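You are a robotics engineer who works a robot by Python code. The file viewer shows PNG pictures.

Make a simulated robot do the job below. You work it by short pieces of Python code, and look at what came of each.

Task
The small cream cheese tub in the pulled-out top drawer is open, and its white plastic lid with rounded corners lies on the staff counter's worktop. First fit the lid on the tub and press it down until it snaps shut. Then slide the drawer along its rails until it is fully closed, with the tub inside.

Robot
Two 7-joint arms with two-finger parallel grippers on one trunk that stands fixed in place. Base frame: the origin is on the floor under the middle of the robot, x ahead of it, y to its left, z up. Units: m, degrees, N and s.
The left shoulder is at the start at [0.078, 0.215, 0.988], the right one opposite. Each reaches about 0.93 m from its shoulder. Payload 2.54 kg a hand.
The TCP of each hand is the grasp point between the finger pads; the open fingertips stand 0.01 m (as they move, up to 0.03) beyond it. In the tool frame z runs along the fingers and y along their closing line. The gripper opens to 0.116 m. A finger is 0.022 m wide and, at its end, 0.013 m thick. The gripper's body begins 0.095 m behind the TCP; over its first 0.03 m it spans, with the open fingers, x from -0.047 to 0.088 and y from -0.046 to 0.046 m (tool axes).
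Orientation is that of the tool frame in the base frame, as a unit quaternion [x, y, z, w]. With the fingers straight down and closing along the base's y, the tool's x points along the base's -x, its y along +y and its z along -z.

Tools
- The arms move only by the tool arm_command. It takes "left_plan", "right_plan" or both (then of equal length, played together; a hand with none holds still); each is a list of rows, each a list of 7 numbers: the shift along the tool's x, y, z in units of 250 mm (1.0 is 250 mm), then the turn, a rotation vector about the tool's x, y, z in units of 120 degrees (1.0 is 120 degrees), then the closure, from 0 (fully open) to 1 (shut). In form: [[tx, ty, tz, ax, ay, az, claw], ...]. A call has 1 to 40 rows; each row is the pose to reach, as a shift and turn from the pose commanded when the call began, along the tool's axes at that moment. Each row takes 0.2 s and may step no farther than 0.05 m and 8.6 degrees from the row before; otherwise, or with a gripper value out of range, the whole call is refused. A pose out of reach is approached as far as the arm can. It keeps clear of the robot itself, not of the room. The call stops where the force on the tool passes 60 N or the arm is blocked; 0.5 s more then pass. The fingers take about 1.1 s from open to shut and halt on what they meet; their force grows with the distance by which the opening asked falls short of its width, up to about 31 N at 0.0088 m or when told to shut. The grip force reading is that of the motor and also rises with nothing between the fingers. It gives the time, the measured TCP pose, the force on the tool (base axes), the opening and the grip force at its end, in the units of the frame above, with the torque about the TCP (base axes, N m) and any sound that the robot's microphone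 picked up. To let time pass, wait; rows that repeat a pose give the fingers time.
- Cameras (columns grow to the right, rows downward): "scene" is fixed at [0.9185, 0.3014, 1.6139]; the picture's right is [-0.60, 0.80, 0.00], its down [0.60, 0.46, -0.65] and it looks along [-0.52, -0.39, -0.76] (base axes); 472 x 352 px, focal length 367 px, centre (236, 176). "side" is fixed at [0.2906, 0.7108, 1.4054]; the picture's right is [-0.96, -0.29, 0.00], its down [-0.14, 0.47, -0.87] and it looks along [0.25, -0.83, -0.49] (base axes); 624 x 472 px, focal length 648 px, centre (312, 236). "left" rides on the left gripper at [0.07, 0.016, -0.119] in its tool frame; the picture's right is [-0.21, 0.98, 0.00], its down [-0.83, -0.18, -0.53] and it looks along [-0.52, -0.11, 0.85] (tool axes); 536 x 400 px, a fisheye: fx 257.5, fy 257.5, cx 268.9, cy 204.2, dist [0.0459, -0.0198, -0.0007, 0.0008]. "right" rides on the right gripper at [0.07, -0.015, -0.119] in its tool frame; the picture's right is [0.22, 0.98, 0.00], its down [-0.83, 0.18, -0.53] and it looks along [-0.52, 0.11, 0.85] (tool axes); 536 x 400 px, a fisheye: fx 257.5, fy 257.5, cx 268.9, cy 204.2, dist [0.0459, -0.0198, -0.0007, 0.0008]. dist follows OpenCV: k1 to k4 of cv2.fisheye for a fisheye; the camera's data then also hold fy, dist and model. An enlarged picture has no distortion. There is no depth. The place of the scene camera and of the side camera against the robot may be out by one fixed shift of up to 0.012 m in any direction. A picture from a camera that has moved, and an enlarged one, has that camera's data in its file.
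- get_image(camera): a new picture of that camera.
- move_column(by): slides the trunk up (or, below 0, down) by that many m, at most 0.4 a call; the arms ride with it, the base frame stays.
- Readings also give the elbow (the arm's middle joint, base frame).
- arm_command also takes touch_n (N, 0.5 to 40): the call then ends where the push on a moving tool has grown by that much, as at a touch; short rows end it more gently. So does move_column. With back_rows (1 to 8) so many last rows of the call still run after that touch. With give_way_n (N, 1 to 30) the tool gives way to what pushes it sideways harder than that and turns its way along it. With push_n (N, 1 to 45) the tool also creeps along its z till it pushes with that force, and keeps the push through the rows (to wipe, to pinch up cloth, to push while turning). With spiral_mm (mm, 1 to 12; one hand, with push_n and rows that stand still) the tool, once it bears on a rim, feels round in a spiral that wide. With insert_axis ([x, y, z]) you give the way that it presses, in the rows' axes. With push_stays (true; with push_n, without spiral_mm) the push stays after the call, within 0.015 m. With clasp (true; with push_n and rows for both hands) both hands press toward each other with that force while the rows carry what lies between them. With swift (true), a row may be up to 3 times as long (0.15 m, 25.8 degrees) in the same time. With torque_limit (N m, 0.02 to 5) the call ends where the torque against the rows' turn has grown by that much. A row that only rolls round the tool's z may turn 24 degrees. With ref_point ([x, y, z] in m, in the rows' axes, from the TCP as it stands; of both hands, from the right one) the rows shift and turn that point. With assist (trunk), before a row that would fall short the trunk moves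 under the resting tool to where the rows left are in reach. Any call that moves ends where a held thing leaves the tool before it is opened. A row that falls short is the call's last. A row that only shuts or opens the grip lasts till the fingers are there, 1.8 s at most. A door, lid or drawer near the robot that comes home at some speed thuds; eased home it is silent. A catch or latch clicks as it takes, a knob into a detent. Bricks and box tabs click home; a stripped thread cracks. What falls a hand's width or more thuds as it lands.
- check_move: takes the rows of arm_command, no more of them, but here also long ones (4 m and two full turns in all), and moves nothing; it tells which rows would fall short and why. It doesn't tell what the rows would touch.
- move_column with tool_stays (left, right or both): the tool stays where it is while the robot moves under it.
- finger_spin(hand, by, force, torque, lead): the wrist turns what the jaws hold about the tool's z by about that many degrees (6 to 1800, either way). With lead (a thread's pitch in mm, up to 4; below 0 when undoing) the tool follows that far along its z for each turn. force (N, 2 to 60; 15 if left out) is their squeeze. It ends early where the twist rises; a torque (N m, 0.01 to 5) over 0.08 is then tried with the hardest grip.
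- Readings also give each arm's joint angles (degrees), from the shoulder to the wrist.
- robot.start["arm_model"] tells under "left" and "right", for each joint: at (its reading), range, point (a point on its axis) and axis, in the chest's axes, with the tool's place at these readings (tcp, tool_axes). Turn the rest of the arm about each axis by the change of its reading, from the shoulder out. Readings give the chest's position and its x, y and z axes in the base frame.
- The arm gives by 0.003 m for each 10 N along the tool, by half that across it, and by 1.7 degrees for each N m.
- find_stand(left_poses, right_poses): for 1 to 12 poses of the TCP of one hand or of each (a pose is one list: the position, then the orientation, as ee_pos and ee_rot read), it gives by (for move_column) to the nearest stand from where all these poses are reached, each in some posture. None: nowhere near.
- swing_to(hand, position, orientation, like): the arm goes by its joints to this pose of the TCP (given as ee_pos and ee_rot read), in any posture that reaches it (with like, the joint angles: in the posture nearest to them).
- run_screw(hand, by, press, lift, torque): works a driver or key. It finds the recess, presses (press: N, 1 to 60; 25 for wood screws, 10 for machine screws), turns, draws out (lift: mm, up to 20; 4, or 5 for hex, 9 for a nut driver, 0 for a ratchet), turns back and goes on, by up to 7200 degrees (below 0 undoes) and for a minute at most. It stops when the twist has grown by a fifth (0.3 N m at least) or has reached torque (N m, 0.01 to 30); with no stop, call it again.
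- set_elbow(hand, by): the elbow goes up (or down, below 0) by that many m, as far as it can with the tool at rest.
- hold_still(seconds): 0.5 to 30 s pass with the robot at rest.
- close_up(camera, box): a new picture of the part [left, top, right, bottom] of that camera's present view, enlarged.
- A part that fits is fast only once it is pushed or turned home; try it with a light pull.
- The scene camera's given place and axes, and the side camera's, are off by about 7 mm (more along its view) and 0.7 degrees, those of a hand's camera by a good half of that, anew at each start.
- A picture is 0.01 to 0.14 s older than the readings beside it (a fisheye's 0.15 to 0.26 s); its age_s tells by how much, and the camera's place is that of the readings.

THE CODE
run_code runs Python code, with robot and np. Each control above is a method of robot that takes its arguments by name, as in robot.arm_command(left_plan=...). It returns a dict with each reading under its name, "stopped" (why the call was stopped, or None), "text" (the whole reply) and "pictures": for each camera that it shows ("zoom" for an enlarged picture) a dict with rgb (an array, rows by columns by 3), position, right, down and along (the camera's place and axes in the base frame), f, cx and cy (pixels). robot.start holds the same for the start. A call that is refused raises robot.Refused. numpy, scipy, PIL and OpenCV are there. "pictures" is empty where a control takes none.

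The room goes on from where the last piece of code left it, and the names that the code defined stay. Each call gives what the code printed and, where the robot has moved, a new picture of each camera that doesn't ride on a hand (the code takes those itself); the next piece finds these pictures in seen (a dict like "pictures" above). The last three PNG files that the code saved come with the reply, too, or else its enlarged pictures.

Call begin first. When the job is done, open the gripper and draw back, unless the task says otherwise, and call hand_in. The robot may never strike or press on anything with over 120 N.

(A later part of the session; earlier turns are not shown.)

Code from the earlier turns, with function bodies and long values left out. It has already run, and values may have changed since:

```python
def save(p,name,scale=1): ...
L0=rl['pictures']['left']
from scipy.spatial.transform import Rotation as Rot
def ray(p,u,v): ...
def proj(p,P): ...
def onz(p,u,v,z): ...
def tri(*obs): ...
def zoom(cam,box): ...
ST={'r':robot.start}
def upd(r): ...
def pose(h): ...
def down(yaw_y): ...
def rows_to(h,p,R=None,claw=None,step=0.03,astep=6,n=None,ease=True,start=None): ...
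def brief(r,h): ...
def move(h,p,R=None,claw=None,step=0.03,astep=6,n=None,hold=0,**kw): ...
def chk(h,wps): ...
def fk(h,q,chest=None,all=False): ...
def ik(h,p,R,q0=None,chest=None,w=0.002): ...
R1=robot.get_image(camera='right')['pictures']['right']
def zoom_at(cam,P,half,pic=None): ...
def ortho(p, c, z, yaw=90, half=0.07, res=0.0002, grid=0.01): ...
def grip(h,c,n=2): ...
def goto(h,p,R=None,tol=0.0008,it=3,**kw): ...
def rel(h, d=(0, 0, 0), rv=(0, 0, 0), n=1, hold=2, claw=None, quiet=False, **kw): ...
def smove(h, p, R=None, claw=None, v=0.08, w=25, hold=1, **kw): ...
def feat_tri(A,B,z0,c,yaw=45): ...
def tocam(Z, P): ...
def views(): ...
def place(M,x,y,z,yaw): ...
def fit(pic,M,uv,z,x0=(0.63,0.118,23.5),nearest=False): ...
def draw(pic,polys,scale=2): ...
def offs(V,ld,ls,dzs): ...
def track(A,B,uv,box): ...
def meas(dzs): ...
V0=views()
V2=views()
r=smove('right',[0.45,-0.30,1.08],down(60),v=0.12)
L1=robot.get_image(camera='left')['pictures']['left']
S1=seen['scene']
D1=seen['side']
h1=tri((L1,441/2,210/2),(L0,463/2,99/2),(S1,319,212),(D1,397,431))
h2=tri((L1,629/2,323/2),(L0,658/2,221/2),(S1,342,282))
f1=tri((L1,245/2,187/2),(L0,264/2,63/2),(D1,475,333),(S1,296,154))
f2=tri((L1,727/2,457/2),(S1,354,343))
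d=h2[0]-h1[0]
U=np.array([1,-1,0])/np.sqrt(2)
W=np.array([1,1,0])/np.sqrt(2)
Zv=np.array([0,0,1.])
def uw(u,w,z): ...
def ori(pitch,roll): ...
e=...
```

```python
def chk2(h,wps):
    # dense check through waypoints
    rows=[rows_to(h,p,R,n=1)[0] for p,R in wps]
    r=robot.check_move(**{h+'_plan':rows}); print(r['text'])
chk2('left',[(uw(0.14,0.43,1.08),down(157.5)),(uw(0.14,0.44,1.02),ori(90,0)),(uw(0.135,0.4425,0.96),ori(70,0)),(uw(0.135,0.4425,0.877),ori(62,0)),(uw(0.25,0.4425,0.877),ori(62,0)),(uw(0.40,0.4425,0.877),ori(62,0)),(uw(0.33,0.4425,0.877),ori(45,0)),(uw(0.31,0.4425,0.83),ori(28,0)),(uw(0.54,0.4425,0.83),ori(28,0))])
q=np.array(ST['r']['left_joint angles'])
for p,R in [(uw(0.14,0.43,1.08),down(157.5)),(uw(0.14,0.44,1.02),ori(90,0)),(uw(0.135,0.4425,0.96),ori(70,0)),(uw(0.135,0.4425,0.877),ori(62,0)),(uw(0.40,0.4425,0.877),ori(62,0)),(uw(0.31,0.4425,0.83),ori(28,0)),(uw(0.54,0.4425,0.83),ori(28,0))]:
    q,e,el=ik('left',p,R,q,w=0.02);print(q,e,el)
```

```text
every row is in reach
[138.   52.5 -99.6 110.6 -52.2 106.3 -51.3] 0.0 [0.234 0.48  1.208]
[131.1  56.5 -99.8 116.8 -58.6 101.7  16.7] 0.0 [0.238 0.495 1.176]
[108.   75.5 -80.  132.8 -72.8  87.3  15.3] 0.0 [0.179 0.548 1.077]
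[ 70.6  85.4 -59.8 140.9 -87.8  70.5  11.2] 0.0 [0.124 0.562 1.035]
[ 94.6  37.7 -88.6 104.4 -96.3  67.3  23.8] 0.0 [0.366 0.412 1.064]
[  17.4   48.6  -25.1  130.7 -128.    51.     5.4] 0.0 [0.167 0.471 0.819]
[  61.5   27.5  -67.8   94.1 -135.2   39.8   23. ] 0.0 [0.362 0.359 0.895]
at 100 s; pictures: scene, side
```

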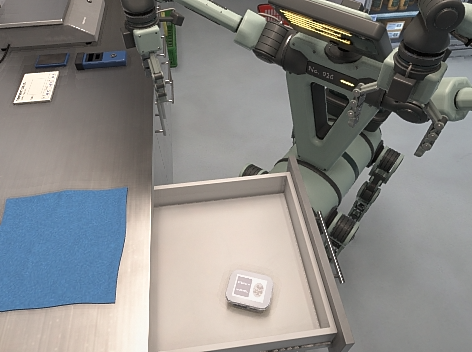

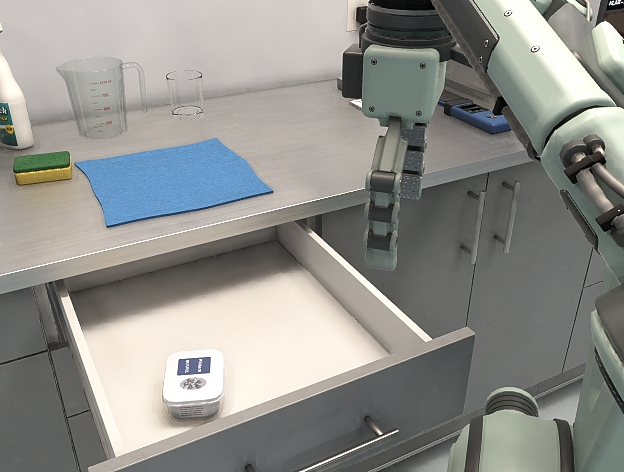

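```python
r=smove('left',uw(0.14,0.43,1.08),down(157.5),claw=1.0,v=0.1,w=28)
r=smove('left',uw(0.14,0.44,1.02),ori(90,0),v=0.1,w=28)
r=smove('left',uw(0.135,0.4425,0.94),ori(62,0),v=0.08,w=18)
L2=robot.get_image(camera='left')['pictures']['left'];save(L2,'l.png',2)
```

```text
left t 104.0 stop None pos [0.4016 0.2062 1.0799] rot [-0.554  0.833 -0.001 -0.002] F [0.6, 0.7, -0.4] T [0.0, 0.0, 0.03] w 0.0 ff 26.4 J [153.1, 49.5, -118.6, 110.7, -46.7, 98.5, -58.5] elbow [0.1971, 0.4704, 1.2501]
left t 108.1 stop None pos [0.4094 0.2118 1.021 ] rot [ 0.924 -0.382 -0.002 -0.001] F [0.4, 1.0, -0.5] T [-0.02, -0.01, 0.02] w 0.0 ff 26.4 J [148.9, 52.2, -121.4, 116.6, -52.5, 92.6, 10.5] elbow [0.2081, 0.4784, 1.2281]
left t 111.0 stop None pos [0.4108 0.218  0.9411] rot [ 0.896 -0.372  0.224  0.093] F [-0.9, -0.7, 0.3] T [-0.02, 0.02, -0.01] w 0.0 ff 25.6 J [142.1, 82.0, -120.5, 137.3, -74.8, 71.9, 10.4] elbow [0.1261, 0.5603, 1.0842]
at 111 s; pictures: scene, side, l.png
```

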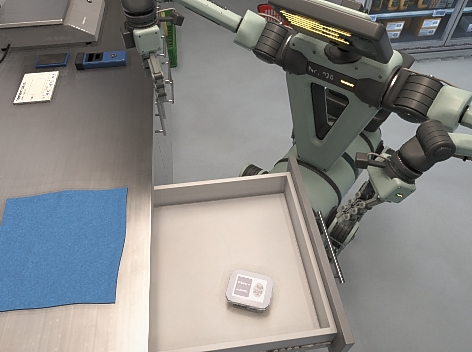

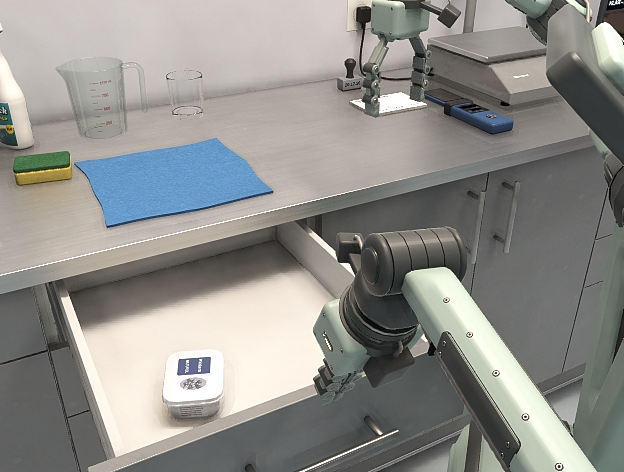

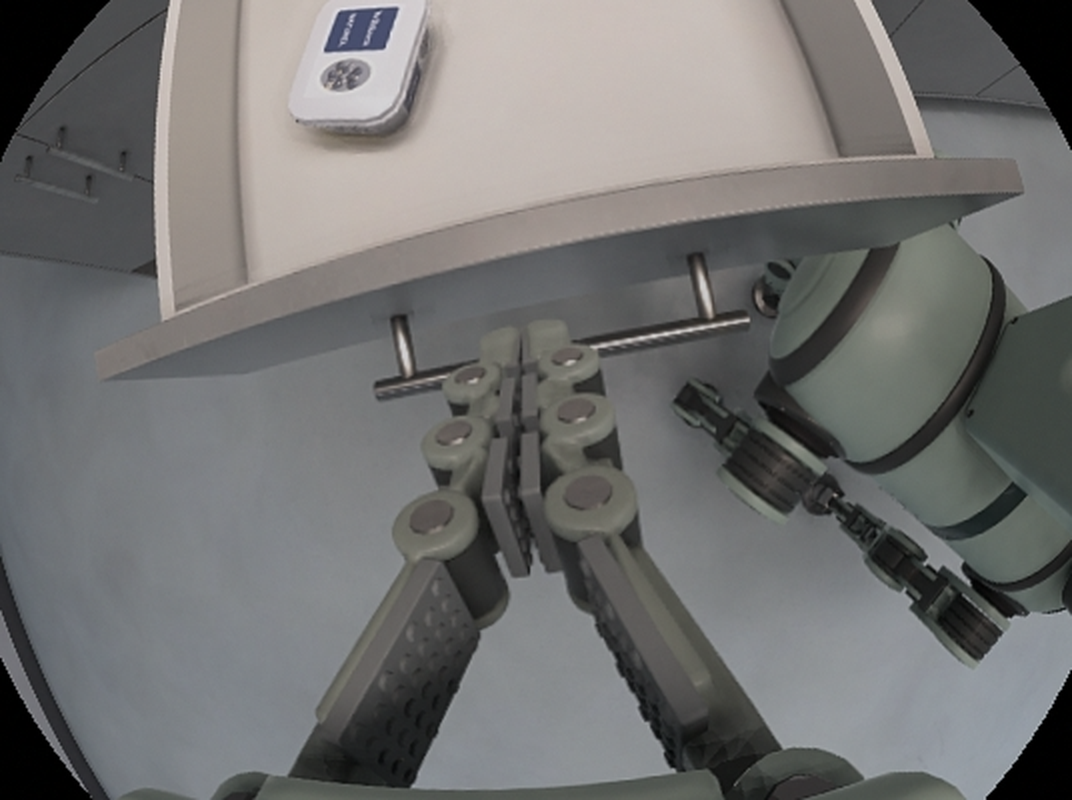

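```python
def show(nm,t): print(nm,'u %.4f w %.4f z %.4f'%(t[0]@U,t[0]@W,t[0][2]),t[1])
show('h1',tri((L2,749/2,320/2),(L1,441/2,210/2),(L0,463/2,99/2)))
show('h2',tri((L2,376/2,391/2),(L1,629/2,323/2),(L0,658/2,221/2)))
show('f1',tri((L2,1024/2,192/2),(L1,245/2,187/2),(L0,264/2,63/2)))
show('f2',tri((L2,101/2,380/2),(L1,727/2,457/2)))
r=smove('left',uw(0.14,0.4425,0.876),ori(62,0),v=0.04,touch_n=6)
L3=robot.get_image(camera='left')['pictures']['left'];save(L3,'l.png',2)
```

```text
h1 u 0.1511 w 0.3425 z 0.8133 [0.0012, 0.0007, 0.0008]
h2 u 0.1504 w 0.5445 z 0.8113 [0.0034, 0.0014, 0.002]
f1 u 0.1898 w 0.2005 z 0.8863 [0.0012, 0.0012, 0.0014]
f2 u 0.1877 w 0.6796 z 0.8870 [0.003, 0.003]
left t 114.8 stop None pos [0.4113 0.2139 0.8743] rot [ 0.896 -0.372  0.222  0.093] F [-0.4, -0.1, 0.2] T [-0.02, -0.01, 0.0] w 0.0 ff 26.5 J [133.1, 83.6, -124.7, 140.7, -86.5, 64.4, 12.0] elbow [0.1266, 0.559, 1.0685]
at 115 s; pictures: scene, side, l.png
```

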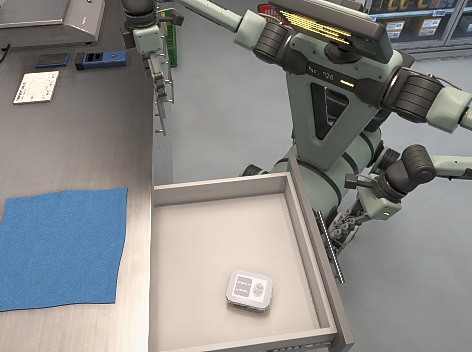

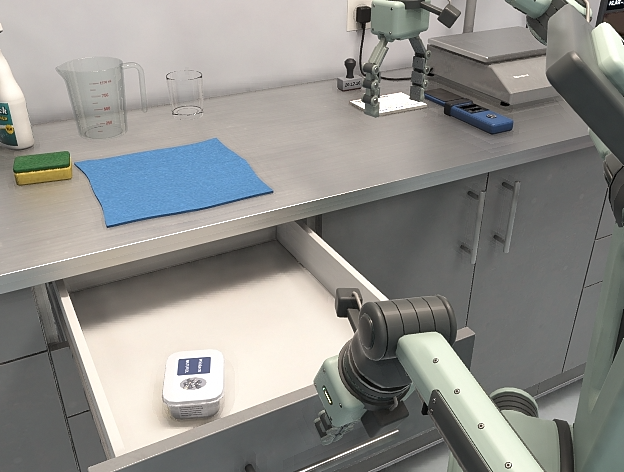

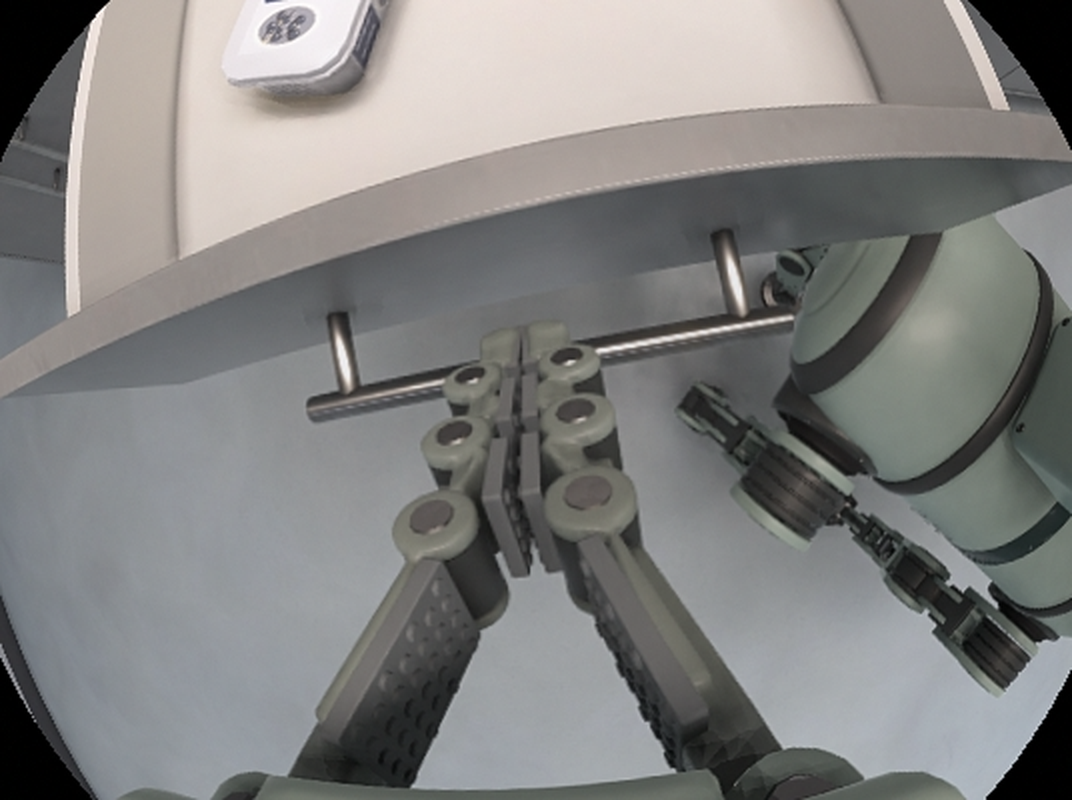

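```python
r=rel('left',U*0.06,n=14,hold=0,touch_n=25)
print(pose('left')[0]@U)
if not r['stopped']:
    r=rel('left',U*0.10,n=20,hold=0,touch_n=25);print(pose('left')[0]@U)
L4=robot.get_image(camera='left')['pictures']['left'];save(L4,'l.png',2)
```

```text
left t 118.0 None [0.4549 0.1718 0.8738] [ 0.897 -0.371  0.222  0.092] F [-3.0, 2.1, 1.0] T [0.05, 0.08, -0.01] w 0.0 ff 25.2 []
0.20018192975391164
left t 122.4 None [0.5255 0.102  0.8743] [ 0.898 -0.37   0.221  0.09 ] F [-1.7, 2.8, 0.2] T [0.05, 0.07, 0.01] w 0.0 ff 24.8 []
0.2994597218325028
at 122 s; pictures: scene, side, l.png
```

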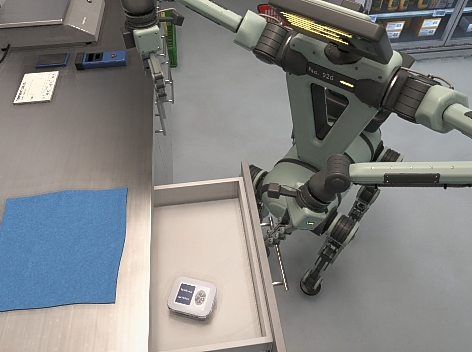

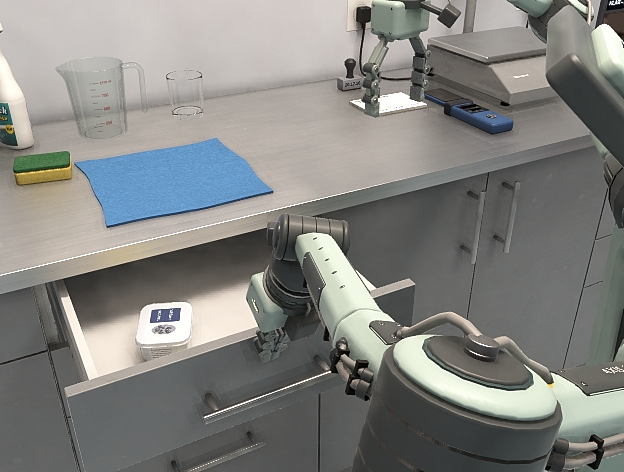

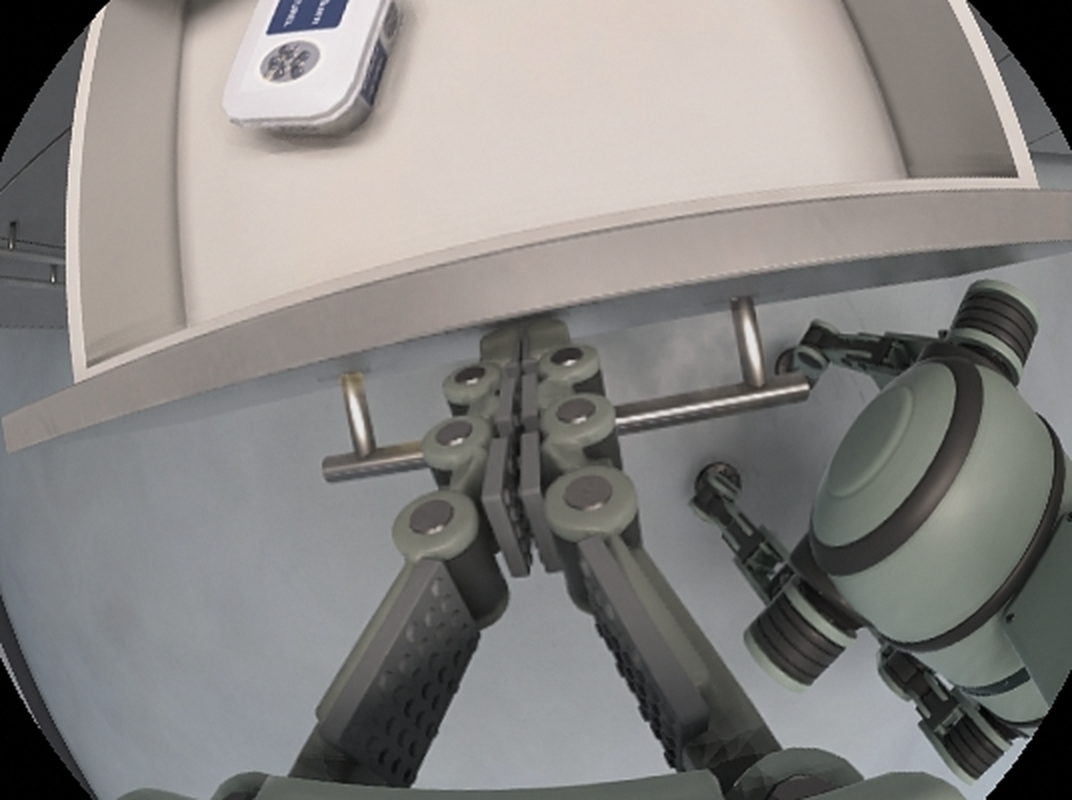

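```python
r=rel('left',U*0.14,n=28,hold=0,touch_n=15);uc=pose('left')[0]@U;print(uc)
r=rel('left',-U*0.03,n=4,hold=0)
chk2('left',[(uw(0.385,0.4425,0.875),ori(45,0)),(uw(0.37,0.4425,0.865),ori(25,0)),(uw(0.57,0.4425,0.86),ori(25,0))])
r=smove('left',uw(0.37,0.4425,0.862),ori(25,0),v=0.05,w=15)
L5=robot.get_image(camera='left')['pictures']['left'];save(L5,'l.png',2)
```

```text
left t 128.4 None [0.6224 0.0017 0.8752] [ 0.898 -0.371  0.221  0.091] F [-1.8, 2.3, 0.4] T [0.03, 0.08, 0.0] w 0.0 ff 25.1 []
0.43890117908248993
left t 129.6 None [0.602  0.0238 0.877 ] [ 0.896 -0.37   0.225  0.093] F [-0.5, 0.3, 0.4] T [-0.02, -0.01, 0.02] w 0.0 ff 25.9 []
every row is in reach
left t 133.8 stop None pos [0.5751 0.0504 0.8633] rot [ 0.78  -0.323  0.496  0.202] F [0.7, 0.3, 0.0] T [-0.01, 0.01, 0.01] w 0.0 ff 26.2 J [88.0, 57.9, -102.2, 124.9, -152.6, 26.4, 60.7] elbow [0.2803, 0.5004, 1.0252]
at 134 s; pictures: scene, side, l.png
```

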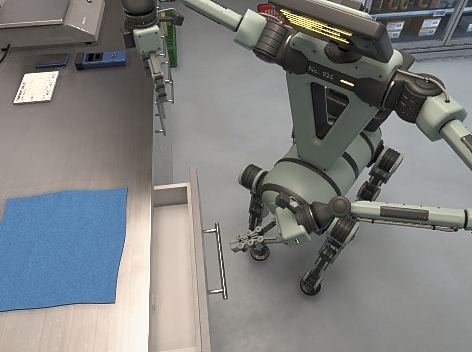

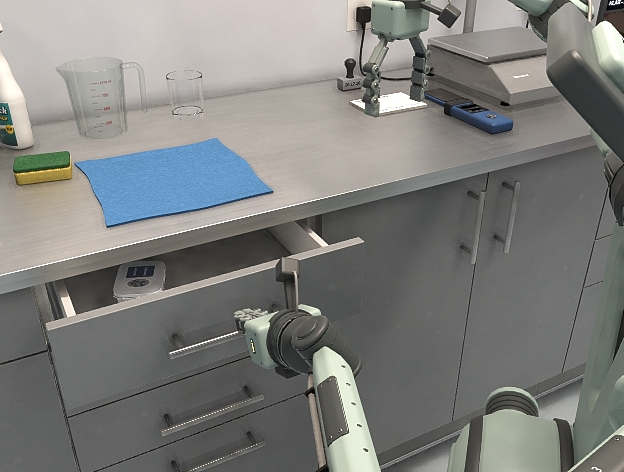

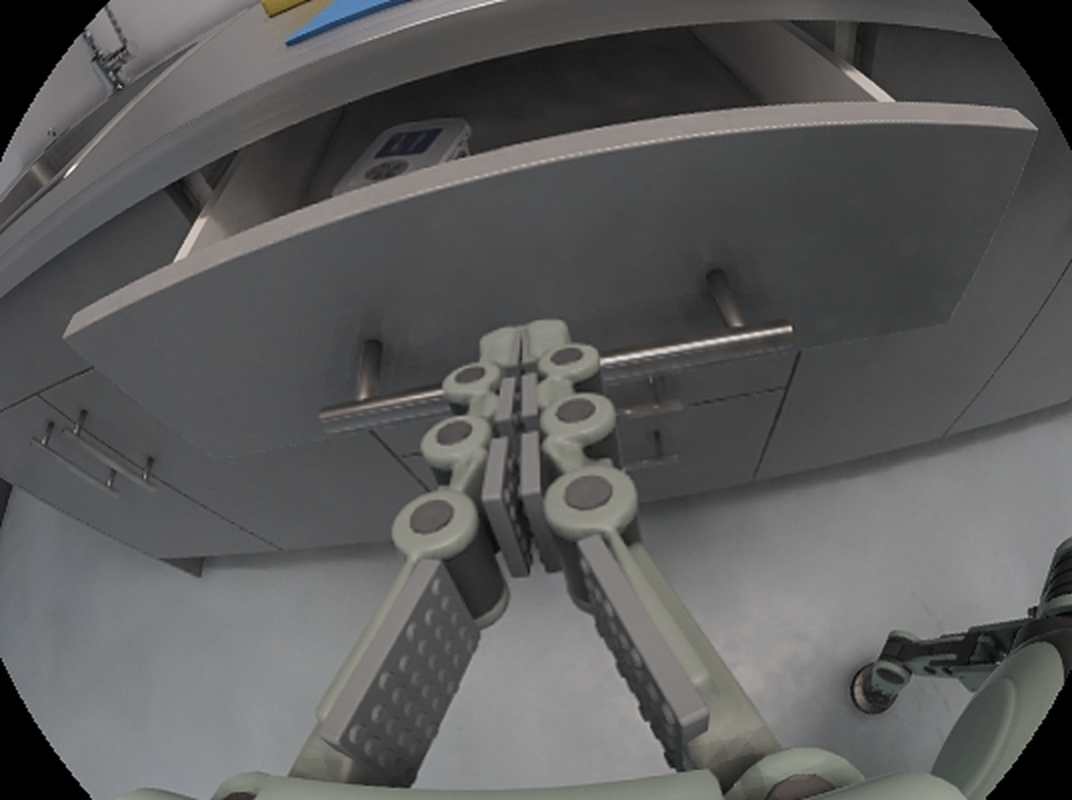

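```python
r=smove('left',uw(0.42,0.4425,0.855),ori(25,0),v=0.04,touch_n=15)
r=rel('left',U*0.10,n=22,hold=0,touch_n=15);print(pose('left')[0]@U)
if not r['stopped']:
    r=rel('left',U*0.07,n=28,hold=0,touch_n=15);print(pose('left')[0]@U);print(r['text'])
L6=robot.get_image(camera='left')['pictures']['left'];save(L6,'l.png',2)
```

```text
left t 136.6 stop None pos [0.6104 0.0151 0.853 ] rot [ 0.777 -0.324  0.498  0.206] F [0.1, 0.1, 0.1] T [-0.03, 0.04, -0.02] w 0.0 ff 25.8 J [83.6, 50.1, -97.4, 117.1, -150.6, 26.8, 57.8] elbow [0.3161, 0.47, 1.0059]
left t 141.4 None [ 0.6816 -0.0535  0.8543] [ 0.779 -0.324  0.497  0.205] F [-1.8, 2.6, 0.2] T [0.03, 0.07, 0.0] w 0.0 ff 25.2 []
0.519794194850231
left t 147.5 stopped in row 28 (left hand): the force on the tool changed by as muc [ 0.7241 -0.097   0.8532] [ 0.777 -0.325  0.498  0.207] F [-3.6, 2.6, 0.8] T [0.01, -0.06, 0.01] w 0.0 ff 25.5 [('heard', 'click')]
0.5806053780322741
clock: 147.5
left_ee_pos: [0.7241, -0.097, 0.8532]
left_ee_rot: [0.777, -0.325, 0.498, 0.207]
left_force: [-3.6, 2.6, 0.8]
left_torque: [0.01, -0.06, 0.01]
left_gripper_width: 0.0
left_finger_force: 25.5
left_joint angles: [87.0, 24.4, -99.7, 86.9, -140.6, 21.8, 53.8]
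left_elbow: [0.4038, 0.3438, 1.0177]
right_ee_pos: [0.4508, -0.3018, 1.0813]
right_ee_rot: [0.257, 0.966, -0.003, 0.0]
right_force: [0.0, 0.0, -0.2]
right_torque: [0.0, -0.01, 0.0]
right_gripper_width: 0.0985
right_finger_force: 0.0
right_joint angles: [138.4, 58.8, -105.3, 100.0, 119.3, -111.8, 73.3]
right_elbow: [0.2137, -0.5035, 1.1838]
left joints allow a turn about the tool's z of: [260.0, -210.0]
trunk travel left (down, up): [-0.275, 0.014]
chest position: [0.0477, -0.0007, 1.0385]
chest axes: [[1.0, 0.0, 0.0004], [0.0, 1.0, -0.0003], [-0.0004, 0.0003, 1.0]]
heard: click
stopped in row 28 (left hand): the force on the tool changed by as much as was asked; the commanded pose now lies on the row's line, as far along as the tool got
at 148 s; pictures: scene, side, l.png
```

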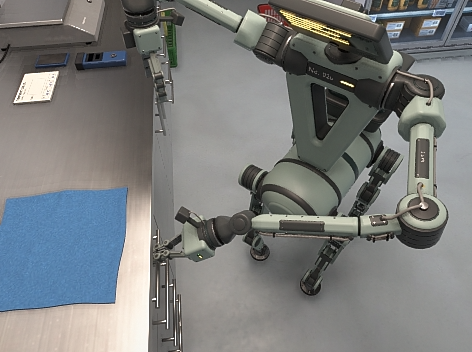

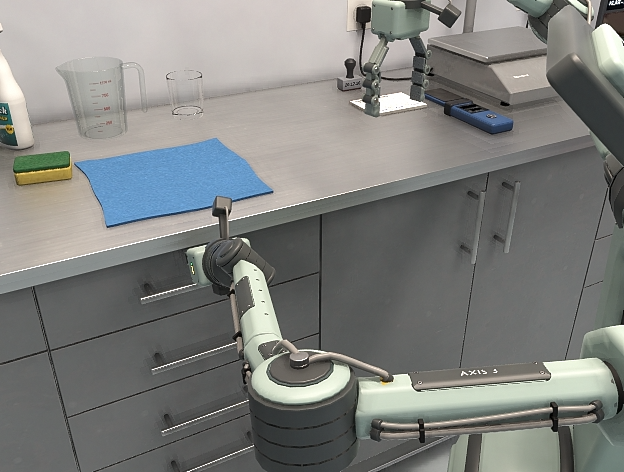

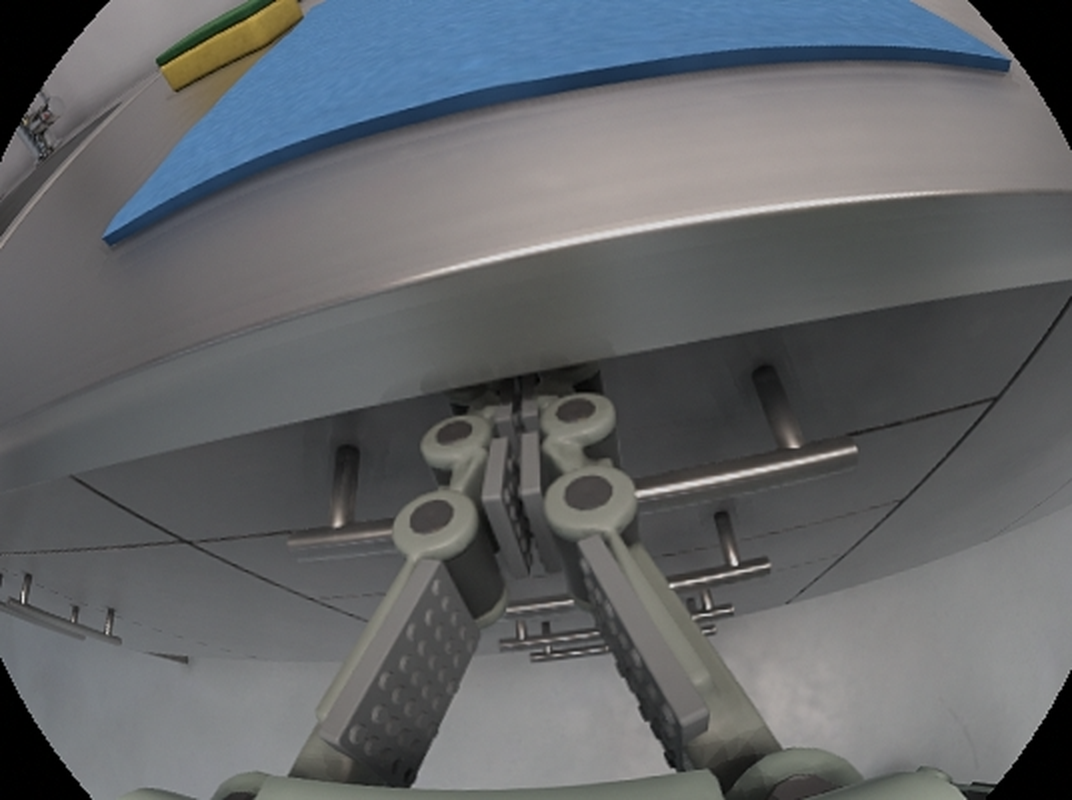

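```python
for i in range(3):
    r=rel('left',U*0.0015,n=1,hold=3);print(pose('left')[0]@U)
    if -np.array(r['left_mean force'])@U>12: break
r=rel('left',-U*0.06,n=8,hold=0)
r=smove('left',uw(0.36,0.4425,0.93),ori(35,0),v=0.08)
r=rel('left',claw=0.0,hold=2)
r=rel('right',claw=0.0,hold=2)
r=upd(robot.hold_still(seconds=2.0));print(r.get('heard'))
L7=robot.get_image(camera='left')['pictures']['left'];save(L7,'l.png',2)
save(zoom('side',[10,255,170,400]),'a.png',1.5)
save(zoom('side',[250,190,390,300]),'b.png',1.5)
```

```text
left t 148.4 None [ 0.7242 -0.0971  0.8532] [ 0.777 -0.326  0.497  0.206] F [-5.95, 6.22, 0.1] T [0.01, 0.01, 0.0] w 0.0 ff 25.6 []
0.5807467993885114
left t 149.3 None [ 0.7242 -0.0971  0.8532] [ 0.778 -0.325  0.498  0.206] F [-8.22, 8.01, 1.34] T [-0.01, 0.0, 0.01] w 0.0 ff 25.2 []
0.5807467993885114
left t 150.2 None [ 0.7242 -0.0971  0.8532] [ 0.777 -0.325  0.498  0.207] F [-13.18, 10.84, 1.14] T [-0.04, -0.02, -0.04] w 0.0 ff 24.7 []
0.5807467993885114
left t 152.4 None [ 0.6862 -0.0589  0.8541] [ 0.777 -0.325  0.497  0.207] F [-0.4, 0.3, 0.5] T [0.05, 0.01, -0.02] w 0.0 ff 26.3 []
left t 156.5 stop None pos [0.5685 0.0592 0.9292] rot [ 0.821 -0.338  0.425  0.178] F [0.2, -0.8, -0.8] T [-0.01, 0.0, -0.02] w 0.0 ff 25.9 J [107.0, 56.7, -105.5, 125.0, -114.7, 35.1, 39.9] elbow [0.2802, 0.4989, 1.0986]
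left t 158.4 None [0.5685 0.0591 0.9296] [ 0.821 -0.338  0.425  0.177] F [-0.05, 0.13, 0.15] T [-0.04, 0.01, 0.02] w 0.1155 ff 0.0 []
right t 159.6 None [ 0.4514 -0.3033  1.082 ] [ 0.257  0.966 -0.003  0.   ] F [-0.09, -0.12, 0.02] T [0.02, -0.01, 0.04] w 0.1162 ff 0.0 []
None
at 162 s; pictures: scene, side, l.png, a.png, b.png
```

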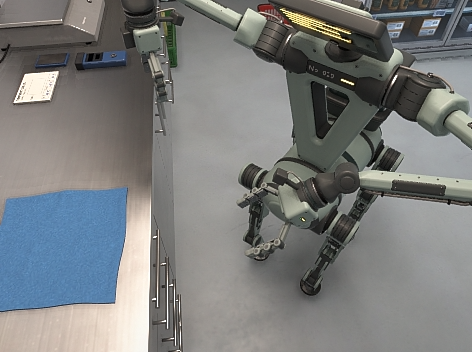

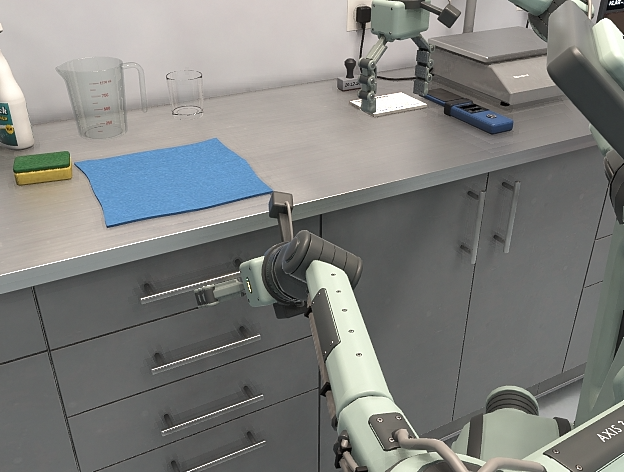

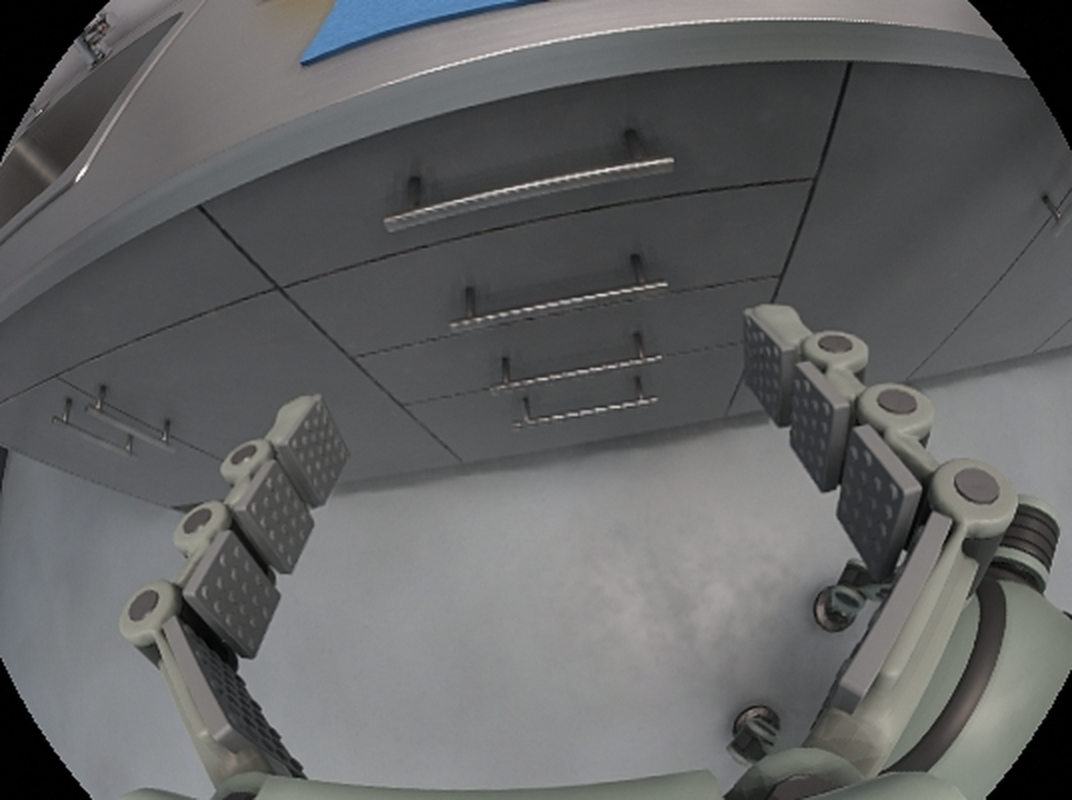

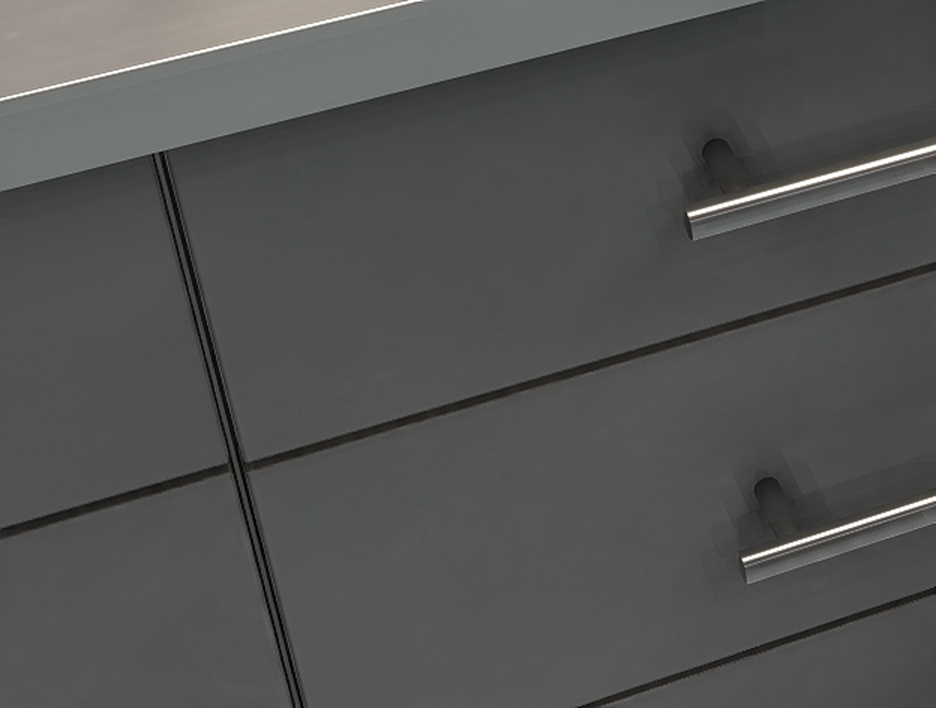

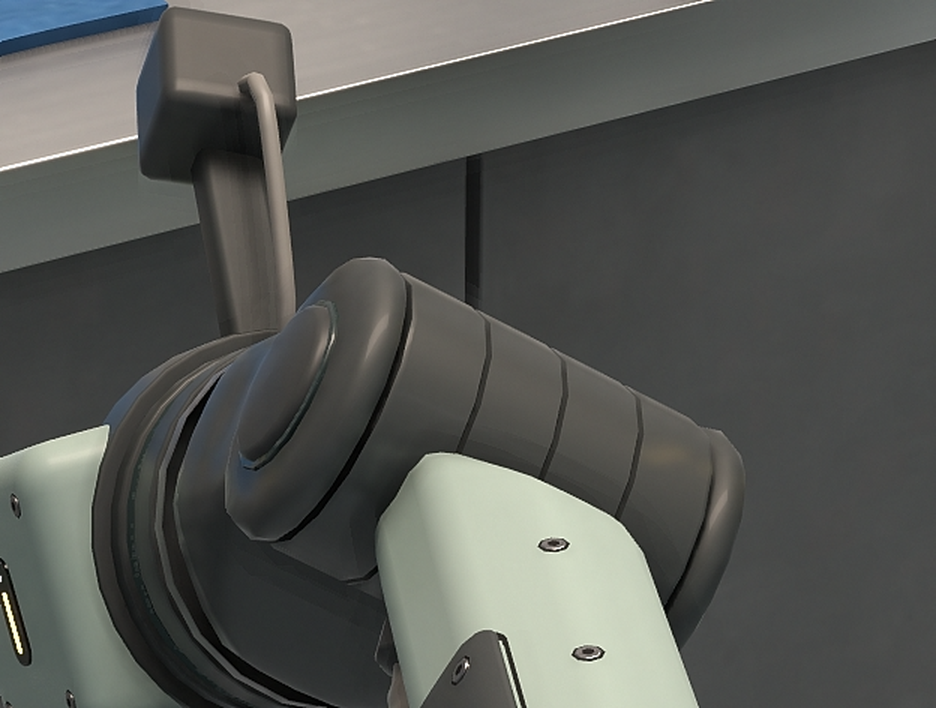

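Request:
hand_in()

```text
Handed in.
```

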